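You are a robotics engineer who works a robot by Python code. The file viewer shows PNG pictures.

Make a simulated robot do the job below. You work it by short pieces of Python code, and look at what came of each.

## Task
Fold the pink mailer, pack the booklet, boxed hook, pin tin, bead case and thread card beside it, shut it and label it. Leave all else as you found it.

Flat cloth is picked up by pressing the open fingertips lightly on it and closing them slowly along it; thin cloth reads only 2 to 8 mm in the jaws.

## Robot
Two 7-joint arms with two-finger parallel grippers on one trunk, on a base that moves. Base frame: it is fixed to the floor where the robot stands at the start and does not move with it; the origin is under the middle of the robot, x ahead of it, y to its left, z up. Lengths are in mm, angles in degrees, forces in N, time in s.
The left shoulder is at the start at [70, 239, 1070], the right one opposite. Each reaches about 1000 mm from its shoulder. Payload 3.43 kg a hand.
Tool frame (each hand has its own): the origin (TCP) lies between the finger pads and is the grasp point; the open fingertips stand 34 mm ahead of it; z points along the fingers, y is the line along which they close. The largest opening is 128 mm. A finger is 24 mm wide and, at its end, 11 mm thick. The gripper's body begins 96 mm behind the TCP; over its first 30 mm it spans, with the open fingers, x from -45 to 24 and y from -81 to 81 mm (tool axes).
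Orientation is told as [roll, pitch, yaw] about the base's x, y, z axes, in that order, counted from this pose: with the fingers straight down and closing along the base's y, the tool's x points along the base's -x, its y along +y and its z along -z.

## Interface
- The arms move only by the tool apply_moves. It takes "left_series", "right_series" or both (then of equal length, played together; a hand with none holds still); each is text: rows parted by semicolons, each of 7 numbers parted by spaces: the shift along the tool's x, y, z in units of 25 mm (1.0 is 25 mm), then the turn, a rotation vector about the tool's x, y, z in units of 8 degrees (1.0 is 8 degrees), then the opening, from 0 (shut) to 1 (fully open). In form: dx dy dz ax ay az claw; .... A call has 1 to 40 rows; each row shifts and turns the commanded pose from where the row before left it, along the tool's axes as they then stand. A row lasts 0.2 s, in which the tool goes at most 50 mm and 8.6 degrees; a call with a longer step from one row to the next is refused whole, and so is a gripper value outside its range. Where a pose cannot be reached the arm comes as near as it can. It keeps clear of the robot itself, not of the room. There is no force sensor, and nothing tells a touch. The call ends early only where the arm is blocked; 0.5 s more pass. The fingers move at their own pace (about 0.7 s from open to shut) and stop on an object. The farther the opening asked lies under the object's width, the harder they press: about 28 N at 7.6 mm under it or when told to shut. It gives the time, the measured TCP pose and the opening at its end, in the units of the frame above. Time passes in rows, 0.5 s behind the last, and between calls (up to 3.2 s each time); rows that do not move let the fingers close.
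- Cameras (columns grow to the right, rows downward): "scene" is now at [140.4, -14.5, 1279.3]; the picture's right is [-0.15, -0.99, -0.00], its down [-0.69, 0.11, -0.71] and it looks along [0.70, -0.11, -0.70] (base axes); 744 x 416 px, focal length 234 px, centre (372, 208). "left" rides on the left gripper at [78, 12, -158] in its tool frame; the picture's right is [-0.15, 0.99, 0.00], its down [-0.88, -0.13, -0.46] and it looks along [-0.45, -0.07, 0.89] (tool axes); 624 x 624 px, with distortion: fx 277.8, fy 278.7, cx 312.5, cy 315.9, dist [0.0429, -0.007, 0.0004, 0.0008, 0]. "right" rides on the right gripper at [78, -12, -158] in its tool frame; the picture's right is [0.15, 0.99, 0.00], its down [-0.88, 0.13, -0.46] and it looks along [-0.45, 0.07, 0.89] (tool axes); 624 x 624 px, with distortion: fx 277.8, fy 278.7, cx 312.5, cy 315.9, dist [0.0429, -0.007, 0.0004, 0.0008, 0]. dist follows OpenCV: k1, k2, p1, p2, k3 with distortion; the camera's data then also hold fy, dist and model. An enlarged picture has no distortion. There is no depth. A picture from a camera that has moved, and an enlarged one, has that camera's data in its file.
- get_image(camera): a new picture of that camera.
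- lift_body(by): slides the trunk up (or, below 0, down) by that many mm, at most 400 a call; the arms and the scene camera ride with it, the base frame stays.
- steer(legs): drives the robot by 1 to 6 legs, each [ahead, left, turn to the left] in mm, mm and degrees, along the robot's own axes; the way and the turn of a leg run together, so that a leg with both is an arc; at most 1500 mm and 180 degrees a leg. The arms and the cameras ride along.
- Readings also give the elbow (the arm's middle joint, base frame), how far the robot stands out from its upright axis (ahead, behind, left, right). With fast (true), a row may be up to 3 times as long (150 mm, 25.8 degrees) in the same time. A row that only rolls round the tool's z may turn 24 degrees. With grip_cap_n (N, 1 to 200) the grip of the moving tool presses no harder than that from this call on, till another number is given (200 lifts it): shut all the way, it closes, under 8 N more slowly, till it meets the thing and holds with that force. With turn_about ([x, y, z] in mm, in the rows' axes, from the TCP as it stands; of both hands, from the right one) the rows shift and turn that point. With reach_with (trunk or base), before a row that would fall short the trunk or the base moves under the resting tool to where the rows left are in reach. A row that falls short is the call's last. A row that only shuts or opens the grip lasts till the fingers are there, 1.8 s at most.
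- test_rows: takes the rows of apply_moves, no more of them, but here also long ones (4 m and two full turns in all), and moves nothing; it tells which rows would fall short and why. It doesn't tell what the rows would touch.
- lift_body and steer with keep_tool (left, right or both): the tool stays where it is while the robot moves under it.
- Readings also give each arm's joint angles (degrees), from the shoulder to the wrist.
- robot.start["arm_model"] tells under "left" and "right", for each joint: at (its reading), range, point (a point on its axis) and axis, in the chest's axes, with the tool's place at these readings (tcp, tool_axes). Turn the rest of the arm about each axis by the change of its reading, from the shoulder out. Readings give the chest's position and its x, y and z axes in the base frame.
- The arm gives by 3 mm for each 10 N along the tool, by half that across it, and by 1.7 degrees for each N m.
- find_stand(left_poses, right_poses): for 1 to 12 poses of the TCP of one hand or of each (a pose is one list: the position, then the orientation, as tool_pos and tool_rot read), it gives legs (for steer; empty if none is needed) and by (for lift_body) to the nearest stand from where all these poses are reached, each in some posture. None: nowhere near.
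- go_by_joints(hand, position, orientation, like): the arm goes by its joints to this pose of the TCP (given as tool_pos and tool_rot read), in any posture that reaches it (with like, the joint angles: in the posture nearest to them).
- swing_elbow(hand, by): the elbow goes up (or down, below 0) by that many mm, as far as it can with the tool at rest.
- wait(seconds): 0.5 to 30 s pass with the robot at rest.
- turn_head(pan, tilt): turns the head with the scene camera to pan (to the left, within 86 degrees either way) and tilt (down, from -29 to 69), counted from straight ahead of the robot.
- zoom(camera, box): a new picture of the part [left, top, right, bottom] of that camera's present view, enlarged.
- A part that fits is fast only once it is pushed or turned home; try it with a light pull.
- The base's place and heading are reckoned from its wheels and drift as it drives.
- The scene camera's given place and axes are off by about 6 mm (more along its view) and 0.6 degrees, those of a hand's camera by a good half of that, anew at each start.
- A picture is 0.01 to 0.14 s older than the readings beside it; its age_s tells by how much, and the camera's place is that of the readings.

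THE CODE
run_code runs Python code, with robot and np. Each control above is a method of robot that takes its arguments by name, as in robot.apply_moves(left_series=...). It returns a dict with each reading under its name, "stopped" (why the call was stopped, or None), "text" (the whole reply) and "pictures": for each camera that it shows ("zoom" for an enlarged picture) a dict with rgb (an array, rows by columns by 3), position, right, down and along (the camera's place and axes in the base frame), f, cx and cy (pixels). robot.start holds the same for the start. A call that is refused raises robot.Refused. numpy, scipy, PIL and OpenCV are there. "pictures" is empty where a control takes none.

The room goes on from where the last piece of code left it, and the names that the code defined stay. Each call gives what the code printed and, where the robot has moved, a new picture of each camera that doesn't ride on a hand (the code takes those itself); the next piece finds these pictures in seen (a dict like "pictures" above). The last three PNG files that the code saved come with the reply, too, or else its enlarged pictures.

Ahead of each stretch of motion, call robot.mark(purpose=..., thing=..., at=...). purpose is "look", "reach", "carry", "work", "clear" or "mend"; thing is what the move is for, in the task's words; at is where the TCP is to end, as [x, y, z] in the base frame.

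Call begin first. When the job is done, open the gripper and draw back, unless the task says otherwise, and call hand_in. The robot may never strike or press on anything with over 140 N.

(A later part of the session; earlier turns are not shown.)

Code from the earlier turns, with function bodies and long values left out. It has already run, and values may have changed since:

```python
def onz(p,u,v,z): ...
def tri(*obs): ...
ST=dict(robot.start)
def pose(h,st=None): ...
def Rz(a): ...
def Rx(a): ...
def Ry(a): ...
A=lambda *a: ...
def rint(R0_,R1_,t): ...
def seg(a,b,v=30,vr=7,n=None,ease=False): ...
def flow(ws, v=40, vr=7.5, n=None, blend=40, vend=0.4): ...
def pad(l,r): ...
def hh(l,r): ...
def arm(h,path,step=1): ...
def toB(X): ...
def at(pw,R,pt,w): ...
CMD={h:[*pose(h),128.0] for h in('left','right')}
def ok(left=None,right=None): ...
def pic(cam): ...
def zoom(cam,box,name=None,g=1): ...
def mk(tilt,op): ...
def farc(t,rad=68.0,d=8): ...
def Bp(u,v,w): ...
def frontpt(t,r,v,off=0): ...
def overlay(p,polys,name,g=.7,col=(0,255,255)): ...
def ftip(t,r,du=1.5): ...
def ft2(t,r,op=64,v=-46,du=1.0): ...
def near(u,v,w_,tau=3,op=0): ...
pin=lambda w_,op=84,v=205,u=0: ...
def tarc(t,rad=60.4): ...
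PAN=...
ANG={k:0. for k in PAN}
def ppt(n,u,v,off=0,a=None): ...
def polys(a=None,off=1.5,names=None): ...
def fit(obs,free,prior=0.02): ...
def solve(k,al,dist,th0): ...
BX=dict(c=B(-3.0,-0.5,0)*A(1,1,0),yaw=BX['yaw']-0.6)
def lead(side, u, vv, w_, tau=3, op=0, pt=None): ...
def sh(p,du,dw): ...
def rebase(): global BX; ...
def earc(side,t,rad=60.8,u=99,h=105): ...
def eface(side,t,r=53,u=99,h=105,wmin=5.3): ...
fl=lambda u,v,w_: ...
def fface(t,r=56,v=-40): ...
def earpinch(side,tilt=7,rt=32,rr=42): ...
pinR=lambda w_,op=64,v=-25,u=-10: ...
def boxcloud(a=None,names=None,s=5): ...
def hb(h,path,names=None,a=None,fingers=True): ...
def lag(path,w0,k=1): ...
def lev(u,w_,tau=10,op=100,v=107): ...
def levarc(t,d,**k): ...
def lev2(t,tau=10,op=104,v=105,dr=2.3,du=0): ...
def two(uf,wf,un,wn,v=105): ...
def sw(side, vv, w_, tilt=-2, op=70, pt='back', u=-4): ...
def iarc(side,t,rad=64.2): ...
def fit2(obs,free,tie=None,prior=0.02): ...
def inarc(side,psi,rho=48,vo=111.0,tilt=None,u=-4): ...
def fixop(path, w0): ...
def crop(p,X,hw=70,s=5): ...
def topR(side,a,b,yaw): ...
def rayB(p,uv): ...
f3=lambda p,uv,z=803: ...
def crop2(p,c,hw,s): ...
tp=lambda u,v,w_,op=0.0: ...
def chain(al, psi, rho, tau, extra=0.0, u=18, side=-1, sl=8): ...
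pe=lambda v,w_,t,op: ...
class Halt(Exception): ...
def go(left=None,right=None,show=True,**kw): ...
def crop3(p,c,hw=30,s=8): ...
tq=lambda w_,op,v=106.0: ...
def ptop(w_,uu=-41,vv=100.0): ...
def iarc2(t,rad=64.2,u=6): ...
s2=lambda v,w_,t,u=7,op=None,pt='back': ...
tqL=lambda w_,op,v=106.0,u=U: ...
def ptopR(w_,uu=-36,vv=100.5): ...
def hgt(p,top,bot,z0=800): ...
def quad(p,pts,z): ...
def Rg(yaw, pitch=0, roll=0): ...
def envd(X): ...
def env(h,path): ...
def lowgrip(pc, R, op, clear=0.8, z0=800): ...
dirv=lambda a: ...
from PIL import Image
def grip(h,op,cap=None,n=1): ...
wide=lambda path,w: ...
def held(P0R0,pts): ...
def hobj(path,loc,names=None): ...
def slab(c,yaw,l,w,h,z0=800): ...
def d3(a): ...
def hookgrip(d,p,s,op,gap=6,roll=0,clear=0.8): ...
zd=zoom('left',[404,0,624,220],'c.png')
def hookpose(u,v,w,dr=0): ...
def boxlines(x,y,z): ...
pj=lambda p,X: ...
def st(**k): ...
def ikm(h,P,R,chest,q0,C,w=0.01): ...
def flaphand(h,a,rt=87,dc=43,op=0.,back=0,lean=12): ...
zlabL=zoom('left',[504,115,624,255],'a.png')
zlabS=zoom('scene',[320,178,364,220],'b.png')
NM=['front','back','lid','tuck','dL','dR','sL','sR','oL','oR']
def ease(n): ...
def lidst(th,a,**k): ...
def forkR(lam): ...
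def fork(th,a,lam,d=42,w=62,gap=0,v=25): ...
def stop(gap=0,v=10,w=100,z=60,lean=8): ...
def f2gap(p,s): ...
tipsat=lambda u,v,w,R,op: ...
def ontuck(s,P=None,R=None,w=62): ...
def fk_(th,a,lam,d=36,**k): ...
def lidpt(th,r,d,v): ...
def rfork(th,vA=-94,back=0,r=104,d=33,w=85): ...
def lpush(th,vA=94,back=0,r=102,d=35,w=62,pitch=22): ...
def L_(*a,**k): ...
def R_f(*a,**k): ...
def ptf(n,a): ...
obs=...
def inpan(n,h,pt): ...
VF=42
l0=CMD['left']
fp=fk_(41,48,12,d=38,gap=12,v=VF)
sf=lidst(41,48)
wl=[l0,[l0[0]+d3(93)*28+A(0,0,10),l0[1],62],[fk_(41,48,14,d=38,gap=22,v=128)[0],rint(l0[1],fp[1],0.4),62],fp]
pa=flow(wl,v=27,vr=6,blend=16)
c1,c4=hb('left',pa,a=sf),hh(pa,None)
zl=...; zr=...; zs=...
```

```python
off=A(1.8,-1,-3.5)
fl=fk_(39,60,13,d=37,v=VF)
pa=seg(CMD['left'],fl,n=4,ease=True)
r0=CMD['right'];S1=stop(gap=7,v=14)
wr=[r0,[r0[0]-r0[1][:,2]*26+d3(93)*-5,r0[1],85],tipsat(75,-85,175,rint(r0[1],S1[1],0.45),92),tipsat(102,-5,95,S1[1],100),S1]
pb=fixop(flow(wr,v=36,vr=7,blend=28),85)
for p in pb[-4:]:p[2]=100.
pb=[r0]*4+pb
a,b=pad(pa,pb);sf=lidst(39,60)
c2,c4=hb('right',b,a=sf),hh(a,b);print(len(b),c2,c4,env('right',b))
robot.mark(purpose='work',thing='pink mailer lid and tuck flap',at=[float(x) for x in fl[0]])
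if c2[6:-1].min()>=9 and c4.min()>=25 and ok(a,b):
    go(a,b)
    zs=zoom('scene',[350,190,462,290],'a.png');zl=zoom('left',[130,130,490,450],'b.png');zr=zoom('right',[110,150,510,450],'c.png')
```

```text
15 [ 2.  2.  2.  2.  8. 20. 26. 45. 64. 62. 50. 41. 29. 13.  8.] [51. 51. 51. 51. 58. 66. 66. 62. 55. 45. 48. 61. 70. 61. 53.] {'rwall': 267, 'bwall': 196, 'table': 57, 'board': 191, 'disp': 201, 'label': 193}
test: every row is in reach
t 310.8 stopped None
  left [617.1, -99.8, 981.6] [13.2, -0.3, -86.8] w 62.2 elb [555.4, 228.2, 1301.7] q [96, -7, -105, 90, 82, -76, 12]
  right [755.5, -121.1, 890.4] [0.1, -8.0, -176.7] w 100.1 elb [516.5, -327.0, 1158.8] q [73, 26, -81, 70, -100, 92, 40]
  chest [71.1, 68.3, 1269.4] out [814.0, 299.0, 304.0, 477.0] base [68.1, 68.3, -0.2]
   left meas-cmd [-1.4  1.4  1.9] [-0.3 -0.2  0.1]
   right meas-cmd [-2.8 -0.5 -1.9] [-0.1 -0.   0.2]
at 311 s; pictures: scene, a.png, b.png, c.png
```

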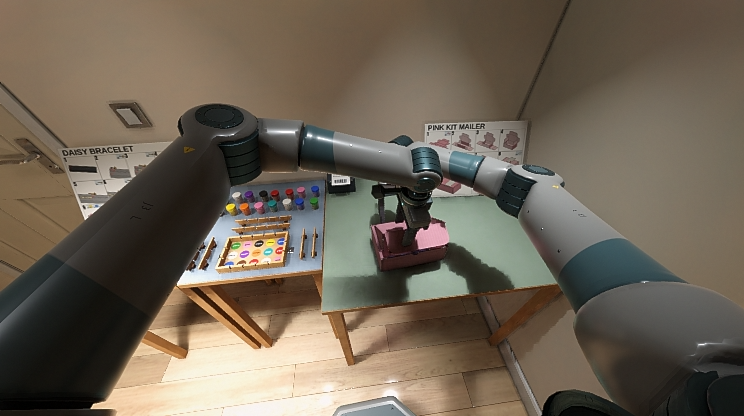

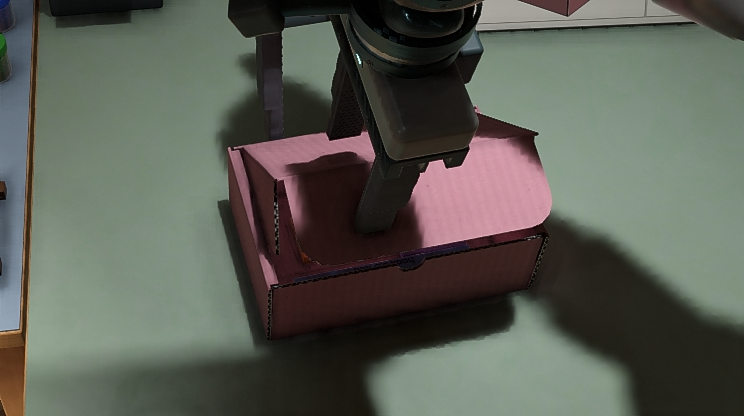

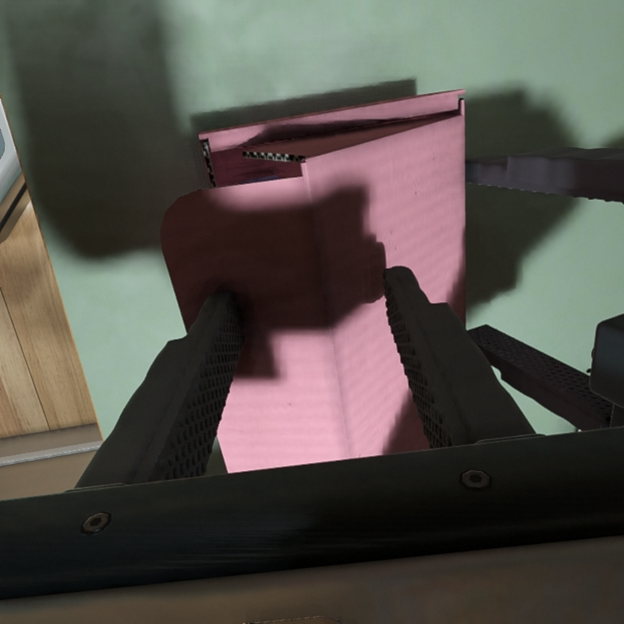

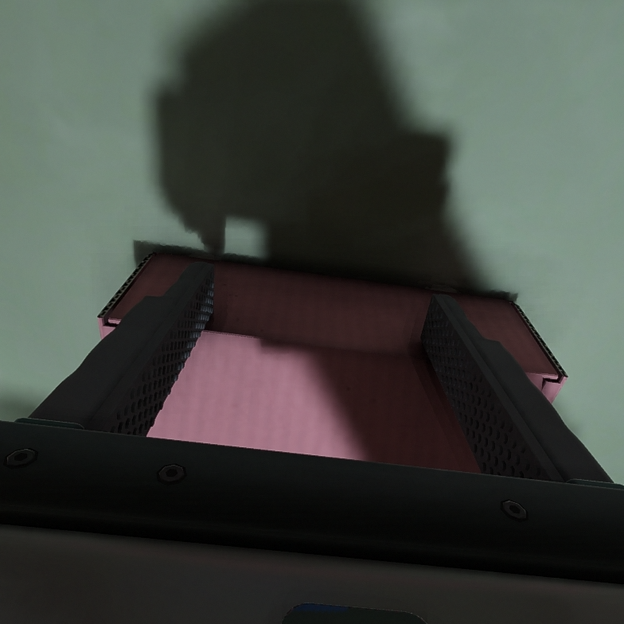

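```python
ANG.update(lid=49,tuck=60,dL=86,dR=86)
obs=[(zl,'front',-139.3,105,0,(205,141)),(zl,'lid',272,96.5,-1.5,(306,159)),(zl,'lid',138.5,96.5,-1.5,(463,112)),(zl,'dL',243,158.5,0,(243,153)),(zl,'oL',-70,179,-1.5,(199,133)),(zl,'oL',70,179,-1.5,(464,90)),(zl,'tuck',314,92,-1.5,(197,189)),
(zr,'back',138.5,105,-1.5,(98,316)),(zr,'back',138.5,-105,-1.5,(563,377)),(zr,'back',68.7,-105,-1.5,(513,300)),(zr,'back',68.7,105,-1.5,(152,253)),
(zs,'front',-139.3,105,0,(273,287)),(zs,'front',-139.3,-105,0,(545,233)),(zs,'front',-68.7,105,-1.5,(270,339)),(zs,'lid',272,96.5,-1.5,(276,179)),(zs,'lid',272,-96.5,-1.5,(538,134)),(zs,'tuck',336,70,-1.5,(329,265))]
fit(obs,['du','dv','dyaw','back','front','lid','tuck','dL'])
overlay(zs,polys(names=NM,off=-1.5),'a.png');overlay(zl,polys(names=NM,off=-1.5),'b.png');overlay(zr,polys(names=NM,off=-1.5),'c.png')
print(ontuck(st()),180-ANG['back']-ANG['lid'])
P,R=pose('right');R_,t_=ptf('back',st());print('stop gaps',[round(-(R_.T@(toB(P+R@A(-11,y,34))-t_))[2]-1.5,1) for y in(-55,55)])
```

```text
{'du': np.float64(-0.6), 'dv': np.float64(2.2), 'dyaw': np.float64(-0.2), 'back': np.float64(90.6), 'front': np.float64(91.2), 'lid': np.float64(50.9), 'tuck': np.float64(62.4), 'dL': np.float64(88.6)} res [0.7 0.6 2.2 0.5 0.5 1.4 0.5 5.9 2.7 1.9 4.8 0.5 3.3 2.2 0.1 0.8 4.3]
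[(np.float64(36.6), np.float64(0.9)), (np.float64(41.6), np.float64(6.9))] 38.497036560872864
stop gaps [np.float64(3.4), np.float64(4.1)]
at 311 s; pictures: a.png, b.png, c.png
```

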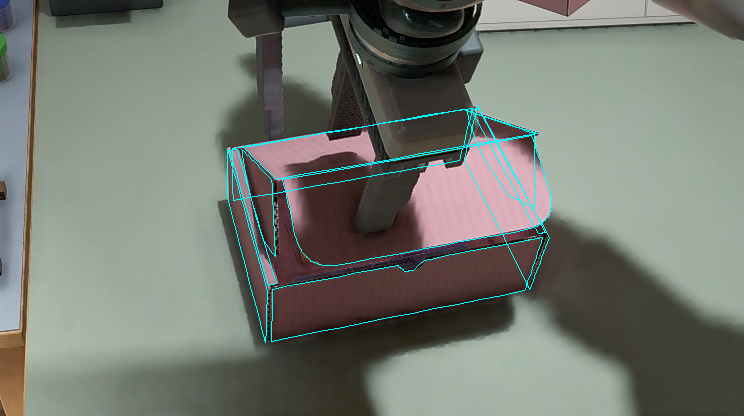

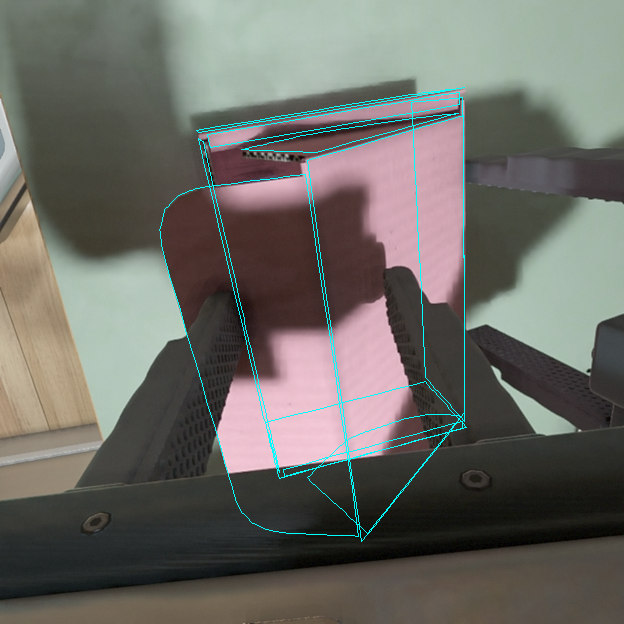

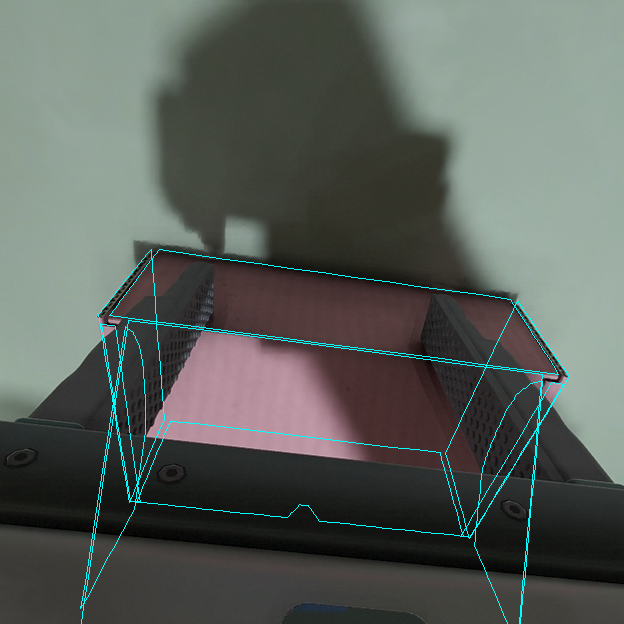

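```python
rebase()
off=A(2.0,-1,-1.8);VF=40
ws=[CMD['left']]+[fk_(t,a,l,d=36.5,v=VF) for t,a,l in((37,76,14),(35,90,16),(33.5,101,17),(32.5,110,17))]
pa=flow(ws,v=8,vr=4,blend=5)
r0=CMD['right'];S2=[r0[0]-d3(BX['yaw'])*3.0,r0[1],r0[2]]
pb=seg(r0,S2,n=3)
a,b=pad(pa,pb);print(len(a),hh(a,b).min())
if ok(a,b):
    go(a,b)
    zs=zoom('scene',[360,210,462,280],'a.png');zl=zoom('left',[130,130,490,450],'b.png');zr=zoom('right',[110,150,510,450],'c.png')
```

```text
{'c': array([ 667.2, -137.4,    0. ]), 'yaw': np.float64(2.908263815343648)}
7 49.0
test: every row is in reach
t 312.6 stopped None
  left [632.4, -99.7, 951.0] [16.7, 0.2, -86.9] w 62.4 elb [554.7, 219.6, 1285.0] q [93, -8, -108, 89, 77, -75, 14]
  right [755.2, -120.3, 890.5] [-0.1, -7.8, -176.8] w 100.1 elb [518.5, -326.5, 1156.6] q [73, 26, -81, 71, -100, 92, 41]
  chest [70.9, 68.2, 1269.4] out [812.0, 299.0, 305.0, 479.0] base [68.1, 68.2, -0.2]
   left meas-cmd [-1.   0.4  3.8] [0.2 0.3 0.2]
   right meas-cmd [-0.2  0.5 -1.8] [ 0.1 -0.2  0.1]
at 313 s; pictures: scene, a.png, b.png, c.png
```

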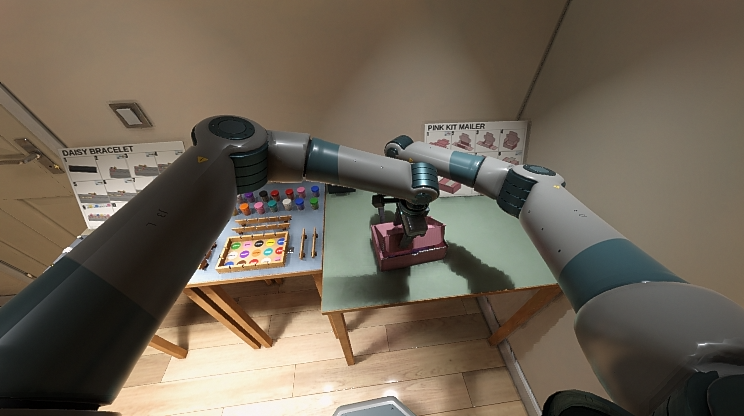

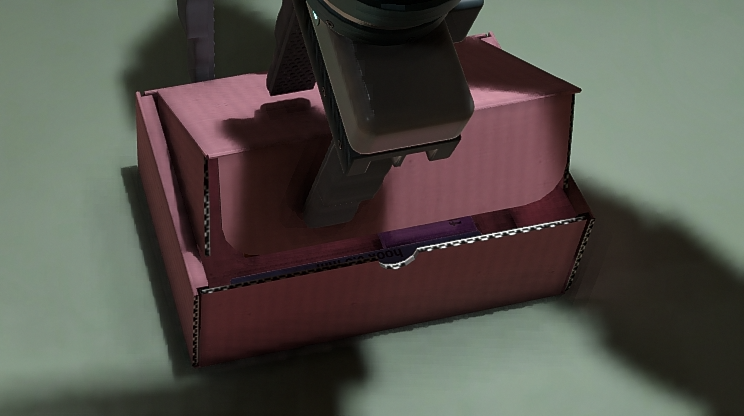

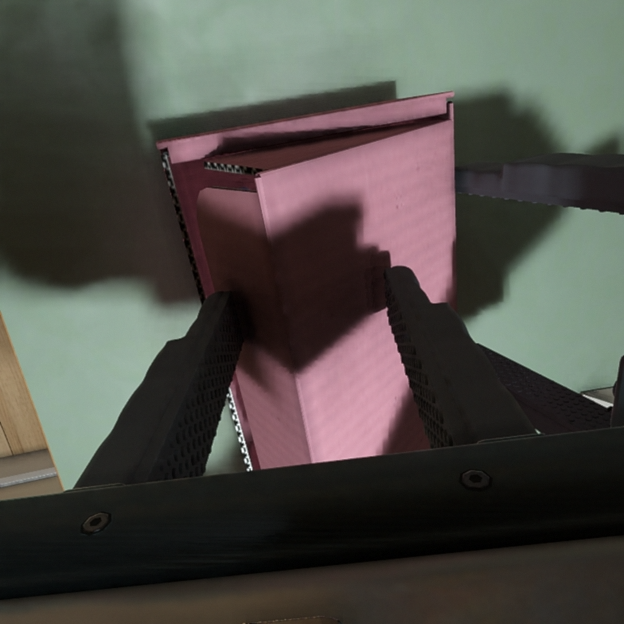

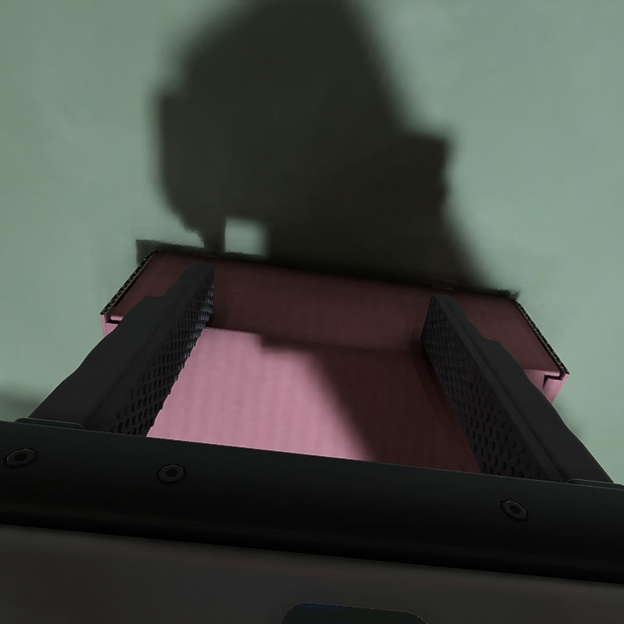

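```python
ANG.update(lid=55,tuck=105)
obs=[(zl,'front',-139.3,105,0,(164,150)),(zl,'lid',272,96.5,-1.5,(260,175)),(zl,'lid',138.5,96.5,-1.5,(452,117)),(zl,'oL',-70,179,-1.5,(157,143)),(zl,'oL',70,179,-1.5,(453,92)),(zl,'tuck',314,92,-1.5,(212,189)),(zl,'tuck',336,70,-1.5,(196,213)),
(zr,'back',138.5,105,-1.5,(101,313)),(zr,'back',138.5,-105,-1.5,(566,374)),(zr,'back',68.7,-105,-1.5,(514,299)),(zr,'back',68.7,105,-1.5,(154,252)),
(zs,'front',-139.3,105,0,(198,291)),(zs,'front',-139.3,-105,0,(591,215)),(zs,'front',-68.7,105,-1.5,(195,366)),(zs,'lid',272,96.5,-1.5,(205,156)),(zs,'lid',272,-96.5,-1.5,(581,91)),(zs,'tuck',336,70,-1.5,(259,255)),(zs,'tuck',336,-70,-1.5,(527,205))]
fit(obs,['du','dv','dyaw','back','front','lid','tuck'])
overlay(zs,polys(names=NM,off=-1.5),'a.png');overlay(zl,polys(names=NM,off=-1.5),'b.png')
print(ontuck(st()),'theta',180-ANG['back']-ANG['lid'])
print('tip outer',toB(ppt('tuck',336,0,-1.5)),'wall inner top',toB(ppt('front',-139.3,30,1.5)),'hinge',toB(ppt('back',138.5,0,0)))
H_=toB(ppt('back',138.5,0,0));print('radii',np.linalg.norm((toB(ppt('tuck',336,0,-1.5))-H_)[[0,2]]),np.linalg.norm((toB(ppt('front',-139.3,30,1.5))-H_)[[0,2]]))
```

```text
{'du': np.float64(0.4), 'dv': np.float64(-0.3), 'dyaw': np.float64(-0.1), 'back': np.float64(90.6), 'front': np.float64(91.0), 'lid': np.float64(55.2), 'tuck': np.float64(107.6)} res [ 0.4  0.3  2.1  1.6  0.9  2.8 10.3  4.8  3.3  2.1  4.4  1.   3.6  2.   1.2  0.8  3.   2.2]
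[(np.float64(38.4), np.float64(-1.1)), (np.float64(37.5), np.float64(6.7))] theta 34.27211013596098
tip outer [-61.5  -0.2  84.8] wall inner top [-65.5  29.8  72.1] hinge [68.4 -0.5 71.3]
radii 130.58923629266414 133.91396207565595
at 313 s; pictures: a.png, b.png
```

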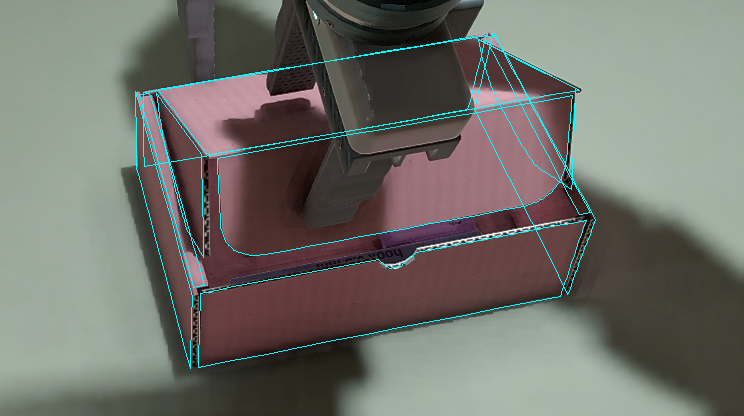

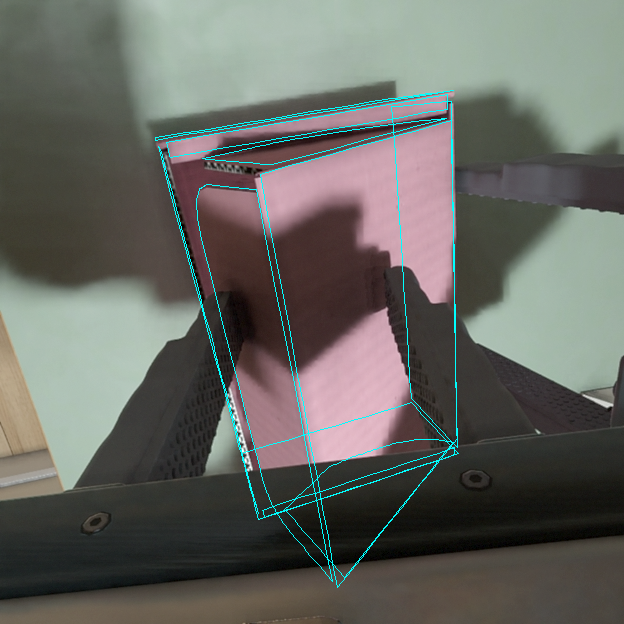

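```python
off=A(2.0,-1,-2.6)
ws=[CMD['left']]+[fk_(t,a,17,d=37.5,v=VF) for t,a in((30,111.5),(26,111),(22,109))]
pa=flow(ws,v=7,vr=4,blend=4)
print(len(pa),hb('left',pa,['front']),hh(pa,None).min())
if ok(left=pa):
    go(left=pa)
    zs=zoom('scene',[360,210,462,280],'a.png');zl=zoom('left',[130,130,490,450],'b.png')
```

```text
6 [28. 24. 18. 13.  8.  6.] 49.0
test: every row is in reach
t 314.2 stopped None
  left [627.9, -98.5, 928.8] [17.3, 0.1, -86.9] w 62.9 elb [555.7, 216.2, 1271.5] q [92, -8, -110, 89, 74, -73, 15]
  right [755.1, -120.2, 890.9] [-0.1, -7.7, -176.8] w 100.1 elb [520.8, -326.3, 1161.7] q [73, 26, -81, 71, -100, 92, 41]
  chest [70.7, 69.0, 1272.2] out [812.0, 299.0, 306.0, 478.0] base [68.1, 68.3, -0.2]
   left meas-cmd [-0.8  2.1  6.1] [ 0.1 -0.3  0.2]
   right meas-cmd [-0.3  0.6 -1.4] [ 0.1 -0.3  0.1]
at 314 s; pictures: scene, a.png, b.png
```

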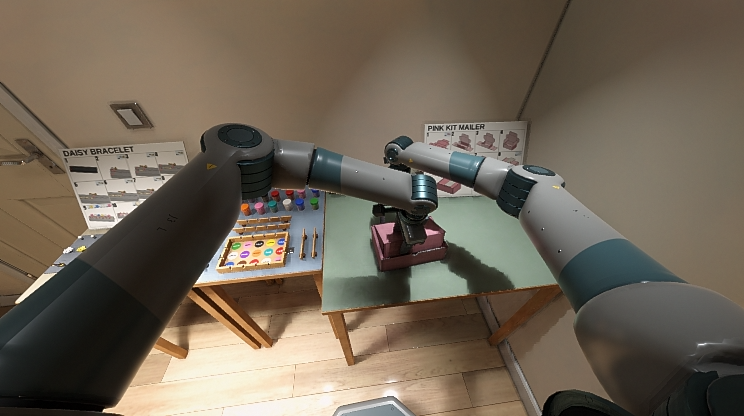

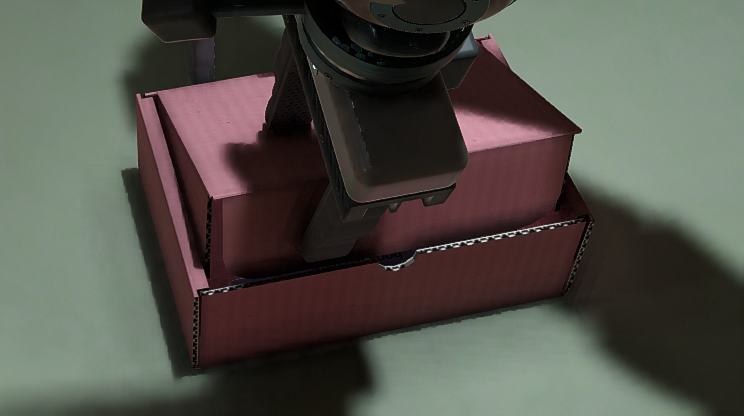

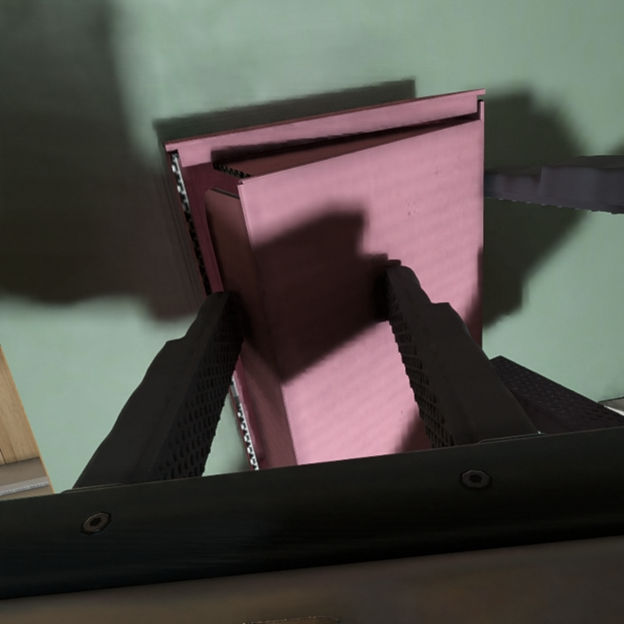

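```python
ANG.update(lid=65,tuck=108)
obs=[(zl,'front',-139.3,105,0,(174,153)),(zl,'lid',272,96.5,-1.5,(241,181)),(zl,'lid',138.5,96.5,-1.5,(482,118)),(zl,'oL',-70,179,-1.5,(166,145)),(zl,'oL',70,179,-1.5,(484,90)),(zl,'tuck',314,92,-1.5,(213,189)),
(zs,'front',-139.3,105,0,(198,293)),(zs,'front',-139.3,-105,0,(591,217)),(zs,'front',-68.7,105,-1.5,(195,368)),(zs,'lid',272,96.5,-1.5,(210,197)),(zs,'lid',272,-96.5,-1.5,(581,131)),(zs,'tuck',323,90,-1.5,(225,270))]
fit(obs,['du','dv','dyaw','back','lid','tuck'])
overlay(zs,polys(names=NM,off=-1.5),'a.png');overlay(zl,polys(names=NM,off=-1.5),'b.png')
z3=zoom('scene',[385,238,435,268],'c.png')
P,R=pose('left')
print(ontuck(st()),'theta',180-ANG['back']-ANG['lid'],'f2',f2gap([P,R,62.5],st()),'E',toB(P+R@A(0,-31,34)))
print('tip outer',toB(ppt('tuck',336,0,-1.5)))
```

```text
{'du': np.float64(0.7), 'dv': np.float64(-1.6), 'dyaw': np.float64(-0.0), 'back': np.float64(90.2), 'lid': np.float64(65.0), 'tuck': np.float64(109.4)} res [0.3 0.1 1.3 1.9 2.  1.6 2.5 2.7 3.4 2.2 0.5 1.7]
[(np.float64(40.5), np.float64(0.1)), (np.float64(38.2), np.float64(7.5))] theta 24.87320476094689 f2 (np.float64(74.88965374609614), np.float64(1.621515121017569)) E [-56.8  40.8  87.1]
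tip outer [-59.1  -1.5  63.2]
at 314 s; pictures: a.png, b.png, c.png
```

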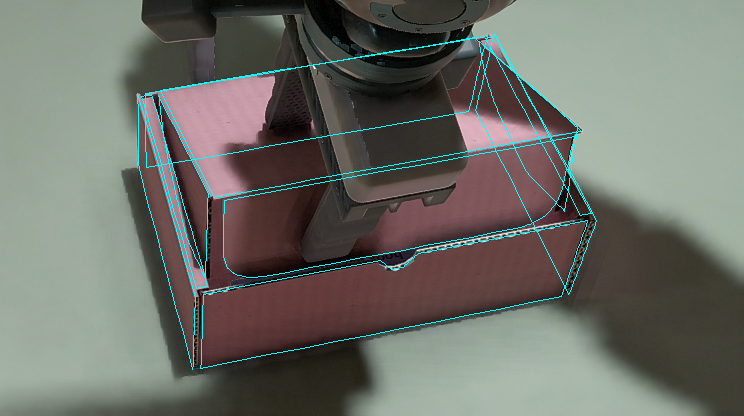

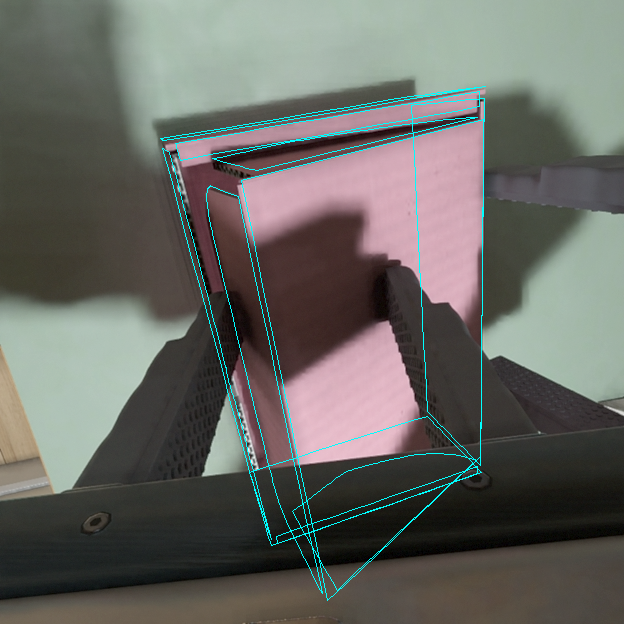

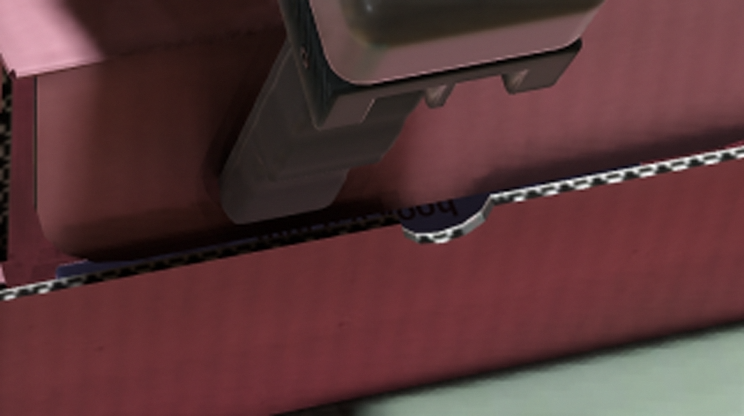

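```python
Rf=forkR(17)
P0,_,w0=CMD['left'];F0=P0+Rf@A(0,w0/2,34);print('cmd F2',toB(F0))
U=d3(BX['yaw'])
def f2(du,dw,w): return at(F0+U*du+A(0,0,dw),Rf,(0,w/2,34),w)
steps=[(-0.8,-3,62),(-1.2,-4.5,66.5),(-1.4,-5,72),(-1.6,-5.5,78),(-2,-7,85),(-3,-11,85),(-4.2,-17,85),(-5,-23,85),(-5.4,-27,85),(-5.5,-29,85)]
pa=[f2(*s) for s in steps]
print([toB(p[0]+p[1]@A(0,-p[2]/2,34)).round()[[0,2]].tolist() for p in pa]);print(hb('left',pa,['front']),hh(pa,None).min(),toB(pa[-1][0]+Rf@A(0,42.5,34)))
robot.mark(purpose='work',thing='pink mailer lid',at=[float(x) for x in pa[-1][0]])
if hb('left',pa,['front']).min()>=1 and ok(left=pa):
    go(left=pa)
    zs=zoom('scene',[360,210,462,280],'a.png');zl=zoom('left',[130,130,490,450],'b.png');zr=zoom('right',[110,150,510,450],'c.png')
    P,R=pose('left');print('F2',toB(P+R@A(0,ST['left_gripper_width']/2,34)))
```

```text
cmd F2 [ 3.  38.7 99.3]
[[-57.0, 78.0], [-62.0, 75.0], [-67.0, 73.0], [-73.0, 71.0], [-80.0, 67.0], [-81.0, 63.0], [-82.0, 57.0], [-83.0, 51.0], [-84.0, 47.0], [-84.0, 45.0]]
[ 3.  2.  1.  7. 14. 15. 16. 16. 17. 17.] 51.0 [-2.5 38.7 70.3]
test: every row is in reach
t 316.6 stopped None
  left [612.4, -99.7, 894.9] [17.5, 0.0, -87.4] w 84.8 elb [555.0, 213.2, 1249.7] q [89, -9, -112, 90, 70, -72, 18]
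  right [754.1, -120.6, 890.9] [-0.1, -8.0, -176.7] w 100.1 elb [520.4, -326.0, 1159.5] q [73, 26, -81, 71, -100, 92, 41]
  chest [71.7, 67.5, 1271.0] out [812.0, 299.0, 306.0, 478.0] base [68.1, 68.2, -0.2]
   left meas-cmd [0.2 1.7 4.5] [ 0.  -0.5 -0.3]
   right meas-cmd [-1.3  0.2 -1.4] [0.1 0.  0.2]
F2 [-2.2 40.1 75.2]
at 317 s; pictures: scene, a.png, b.png, c.png
```

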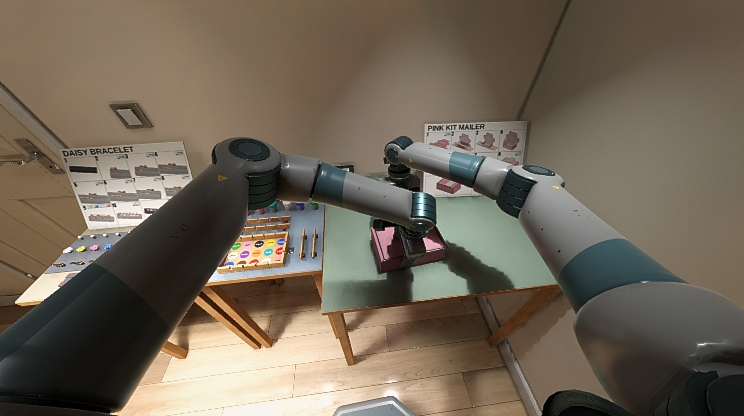

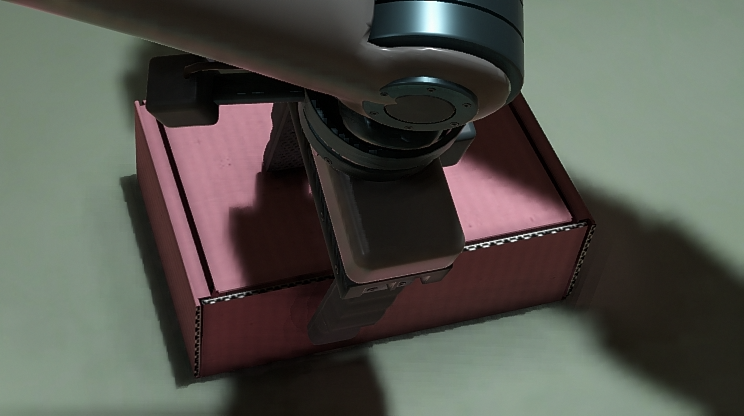

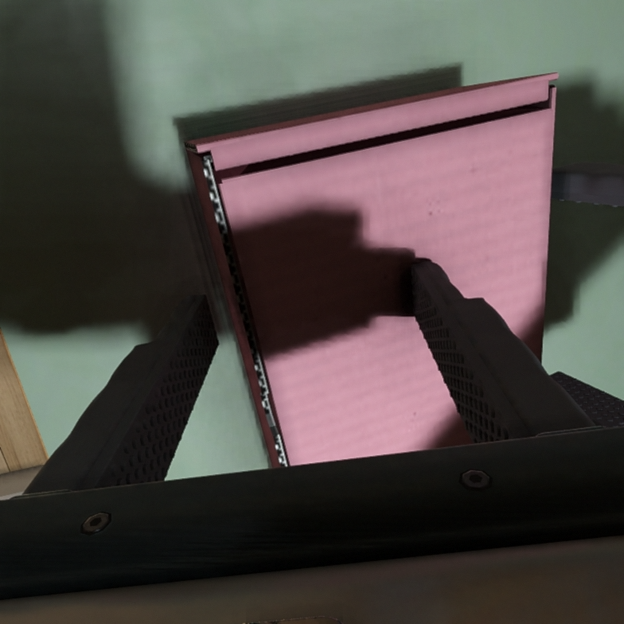

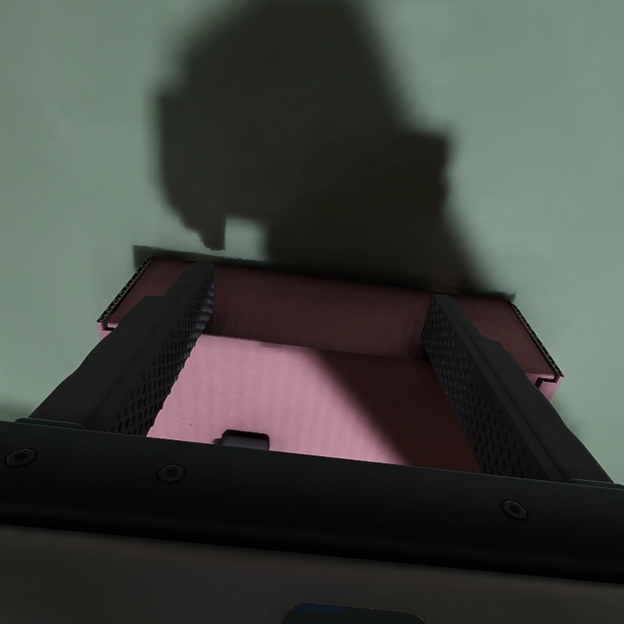

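```python
pa=[f2(-5.5,-31.5,85),f2(-5.5,-33.5,85)]
go(left=pa)
P,R=pose('left');print('F2',toB(P+R@A(0,ST['left_gripper_width']/2,34)))
z0=zoom('left',[130,130,490,450],'c.png')
robot.mark(purpose='clear',thing='pink mailer lid',at=[float(x) for x in f2(-6,-5,85)[0]])
go(left=[f2(-5.5,-28,85),f2(-5.5,-18,85),f2(-6,-8,85)])
zs=zoom('scene',[360,210,462,280],'a.png');zl=zoom('left',[130,130,490,450],'b.png')
```

```text
t 317.3 stopped None
  left [612.6, -99.3, 890.7] [17.6, 0.1, -87.1] w 84.7 elb [555.1, 209.2, 1246.6] q [88, -9, -112, 89, 70, -72, 18]
  right [754.0, -120.1, 891.1] [-0.1, -8.0, -176.7] w 100.1 elb [520.4, -326.0, 1159.5] q [73, 26, -81, 71, -100, 92, 41]
  chest [71.4, 67.9, 1271.1] out [812.0, 299.0, 307.0, 478.0] base [68.1, 68.3, -0.2]
   left meas-cmd [0.4 2.1 4.8] [ 0.1 -0.6 -0. ]
   right meas-cmd [-1.4  0.7 -1.2] [0.1 0.  0.2]
F2 [-2.  40.8 71.1]
t 318.5 stopped None
  left [611.2, -101.3, 913.3] [17.1, 0.0, -87.3] w 84.6 elb [555.7, 209.6, 1266.5] q [92, -9, -112, 91, 74, -72, 18]
  right [754.3, -120.7, 890.9] [-0.1, -8.0, -176.7] w 100.1 elb [521.5, -328.9, 1159.8] q [74, 26, -82, 71, -99, 92, 41]
  chest [71.7, 68.3, 1268.5] out [812.0, 299.0, 306.0, 479.0] base [68.1, 68.2, -0.2]
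   left meas-cmd [-0.5  0.1  1.9] [ 0.  -0.1 -0.2]
   right meas-cmd [-1.1  0.1 -1.4] [0.1 0.  0.2]
at 318 s; pictures: scene, c.png, a.png, b.png
```

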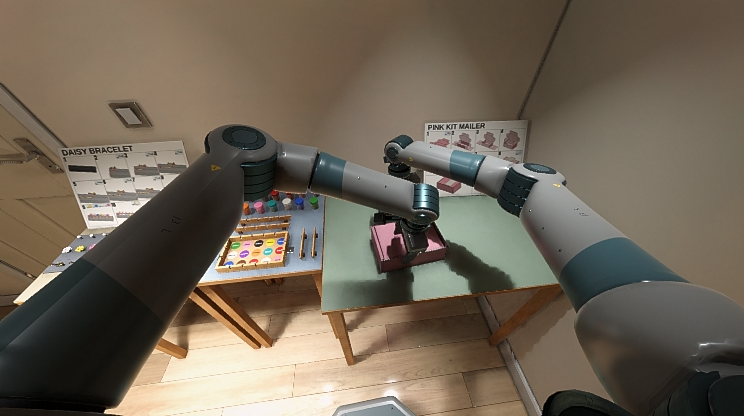

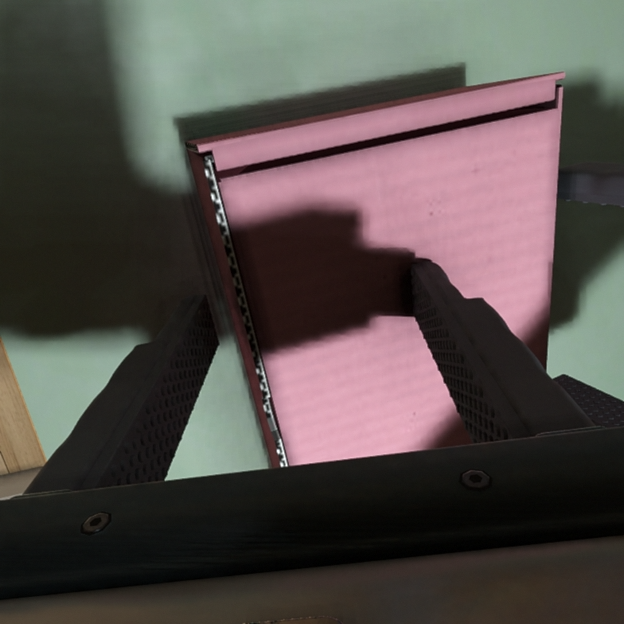

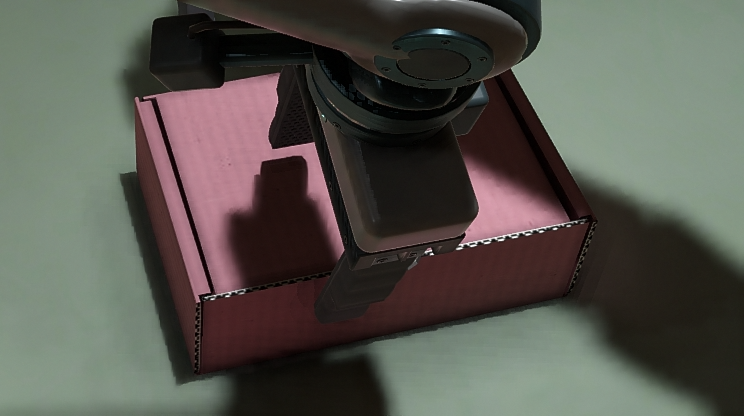

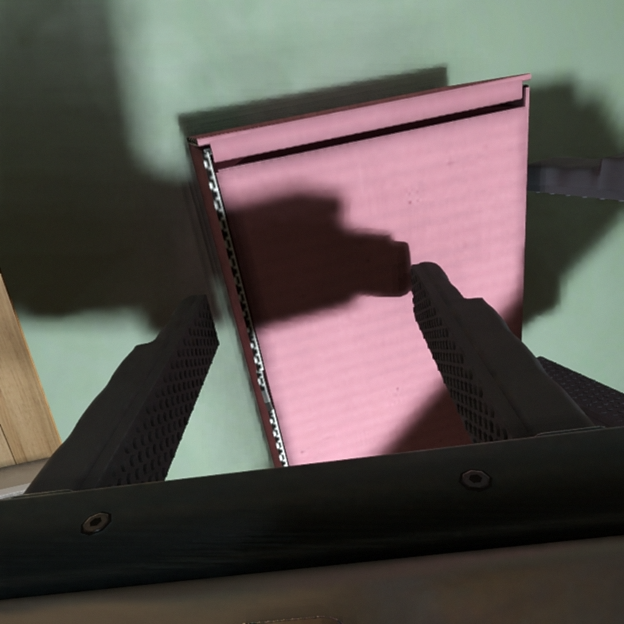

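```python
NL=tri((zlabL,373,141),(zlabS,262,288));NR=tri((zlabL,263,485),(zlabS,464,270),(zd,110,110));print(NL,NR)
print('bar L',tri((zlabL,497,86),(zlabS,233,246)),'bar R',tri((zlabL,342,535),(zlabS,490,225),(zd,193,324)))
print('E of Example',tri((zlabL,598,181),(zlabS,280,189)),'n of Town',tri((zlabL,508,417),(zlabS,411,178)))
print('disp feet',onz(zlabL,292,103,800),onz(zlabL,170,538,800))
z5=zoom('left',[420,0,624,204],'a.png')
z6=zoom('scene',[320,158,362,200],'b.png')
pl=pic('left');Image.fromarray(pl['rgb']).save('l.png')
```

```text
(array([969.9, 101.5, 877.4]), [0.3, 0.3]) (array([975. ,  25.2, 868.7]), [1.2, 0.7, 1.5])
bar L (array([992.7, 111.5, 879.4]), [0.5, 0.5]) bar R (array([998.2,  12.6, 870. ]), [1.0, 1.0, 2.0])
E of Example (array([1030.9,   93.1,  871.5]), [0.5, 0.5]) n of Town (array([1032.4,   41.3,  867.8]), [0.0, 0.0])
disp feet [1006.8  121.3  800. ] [1003.8    3.8  800. ]
at 318 s; pictures: a.png, b.png, l.png
```

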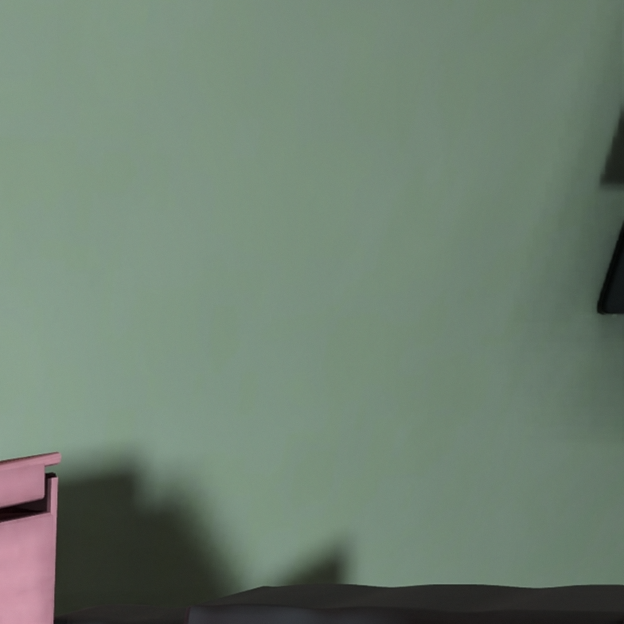

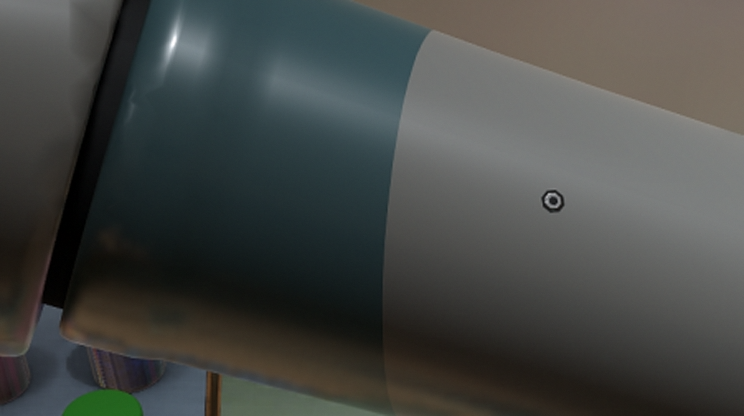

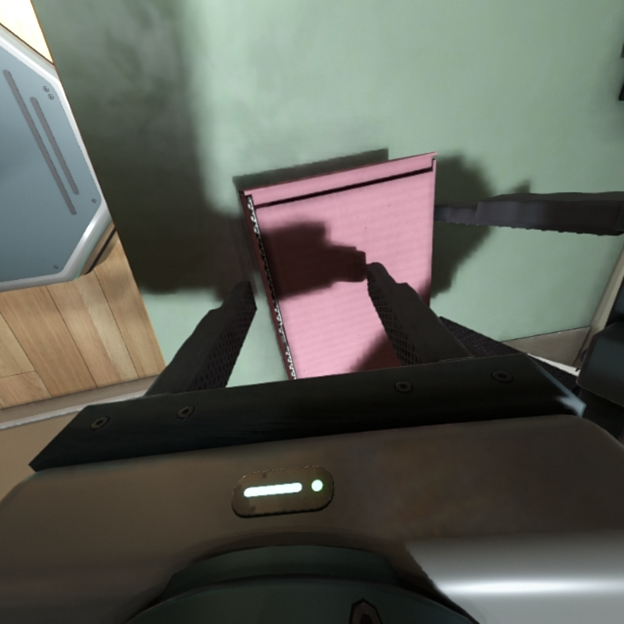

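```python
Ql=quad(zlabS,[(262,288),(464,270),(449,80),(264,95)],869.5)
print(onz(zlabL,373,141,869.5),onz(zlabL,263,485,869.5),'bar',onz(zlabL,484,88,866),onz(zlabL,334,532,866))
rebase();ANG.update(lid=90,tuck=88,dL=87,dR=87,back=90.5)
LE=A(976,63.3,869.5);LY=-1.5
def lab(inn,op,pitch=9,dz=0):
    R=Rg(LY-90,0,-(90-pitch));return at(LE+d3(LY)*inn+A(0,0,dz),R,(0,0,34),op)
lp=lab(-22,22,dz=4.5)
l0,r0=CMD['left'],CMD['right']
wl=[l0,[l0[0]+A(-4,12,35),rint(l0[1],lp[1],0.1),80],[A(690,40,965),rint(l0[1],lp[1],0.55),50],[A(830,62,915),rint(l0[1],lp[1],0.95),22],lp]
pa=fixop(flow(wl,v=42,vr=8,blend=50),85)
for p in pa[-4:]:p[2]=22.
rw=tipsat(92,-55,125,Rg(BX['yaw']-180,12),38)
pb=fixop(flow([r0,[r0[0]+U*6+A(0,0,25),r0[1],90],rw],v=24,blend=15),100);pb[-1][2]=38.
a,b=pad(pa,pb)
print(len(a),hb('left',a),hb('right',b),hh(a,b),env('left',a),env('left',[lab(16,20)]),sep='\n')
ok(a+[lab(16,22)],b+[b[-1]]);arm('left',a+[lab(16,22)],3)
```

```text
[[978.0, 102.0], [974.6, 25.9], [1088.7, 20.6], [1092.3, 96.7]] c [1033.4   61.3  869.5] sides [ 76.2 114.2  76.2 114.4] dirs -92.6 -2.6
[976.4 102.8 869.5] [973.   26.1 869.5] bar [1001.9  113.7  866. ] [998.2  13.5 866. ]
{'c': array([ 668. , -138.9,    0. ]), 'yaw': np.float64(2.862505429422513)}
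13
[18. 27. 26. 31. 48. 64. 65. 49. 44. 46. 50. 47. 44.]
[ 5. 14. 25. 35. 45. 53. 58. 58. 58. 58. 58. 58. 58.]
[ 73.  75.  63.  78. 100. 118. 123. 122. 128. 134. 138. 143. 145.]
{'rwall': 539, 'bwall': 145, 'table': 14, 'board': 999, 'disp': 44, 'label': 12}
{'rwall': 709, 'bwall': 107, 'table': 9, 'board': 999, 'disp': 6, 'label': 1}
test: every row is in reach
   0 [610. -96. 926.] [93, -9, -112, 93, 72, -73, 20] 0.0 [ 556.  212. 1276.]
   3 [654. -17. 957.] [97, -1, -118, 108, 50, -79, 33] 0.0 [ 564.  271. 1302.]
   6 [734.  47. 949.] [94, 4, -129, 107, 24, -82, 41] 0.0 [ 567.  309. 1279.]
   9 [842.  62. 910.] [86, 1, -138, 84, 4, -77, 47] 0.0 [ 563.  290. 1212.]
   12 [920.  65. 879.] [78, -3, -139, 61, 0, -64, 49] 0.0 [ 550.  262. 1159.]
   13 [958.  64. 875.] [75, -6, -140, 47, 0, -55, 49] 0.0 [ 541.  242. 1137.]
at 318 s; pictures: scene
```

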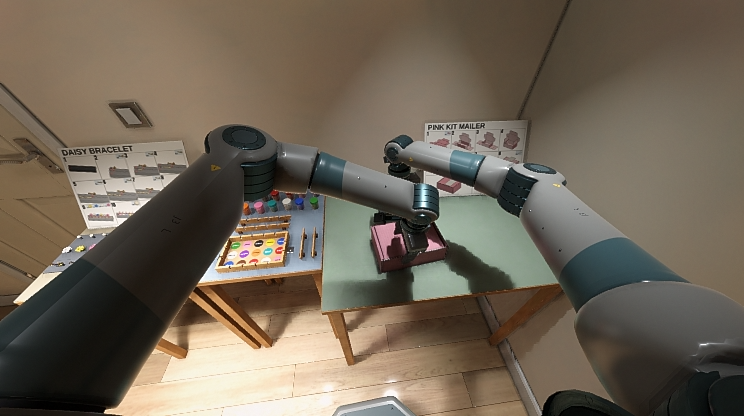

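```python
LE=A(975.5,64.2,869.5);LY=-2.6
lp=lab(-20,22,dz=3)
wl=[l0,[l0[0]+A(-4,12,35),rint(l0[1],lp[1],0.1),80],[A(690,42,965),rint(l0[1],lp[1],0.55),50],[A(830,68,912),rint(l0[1],lp[1],0.95),22],lp]
pa=fixop(flow(wl,v=42,vr=8,blend=50),85)
for p in pa[-4:]:p[2]=22.
pb=fixop(flow([r0,[r0[0]+U*6+A(0,0,25),r0[1],90],rw],v=24,blend=15,n=8),100);pb[-1][2]=38.
a,b=pad(pa,pb);E=env('left',a)
robot.mark(purpose='reach',thing='label',at=[float(x) for x in lab(17,22)[0]])
if hb('left',a).min()>=15 and E['table']>=11 and hh(a,b).min()>40 and ok(a,b):
    go(a,b)
    pl=pic('left');Image.fromarray(pl['rgb']).save('l.png')
    zl=zoom('left',[230,180,400,350],'a.png');zs=zoom('scene',[315,155,375,215],'b.png')
```

```text
test: every row is in reach
t 321.5 stopped None
  left [920.9, 66.9, 881.4] [81.3, 0.1, -92.4] w 21.5 elb [539.6, 305.0, 1128.9] q [73, 3, -123, 63, -11, -63, 38]
  right [768.5, -188.5, 958.9] [-0.2, -11.5, -176.9] w 37.7 elb [516.4, -352.9, 1201.7] q [79, 30, -80, 66, -95, 100, 33]
  chest [73.0, 67.5, 1268.5] out [892.0, 299.0, 322.0, 504.0] base [68.1, 68.3, -0.2]
   left meas-cmd [-1.1  0.3  3.6] [ 0.1 -0.3  0.2]
   right meas-cmd [-1.2  0.4  0.6] [ 0.2 -0.5  0.2]
at 322 s; pictures: scene, l.png, a.png, b.png
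```

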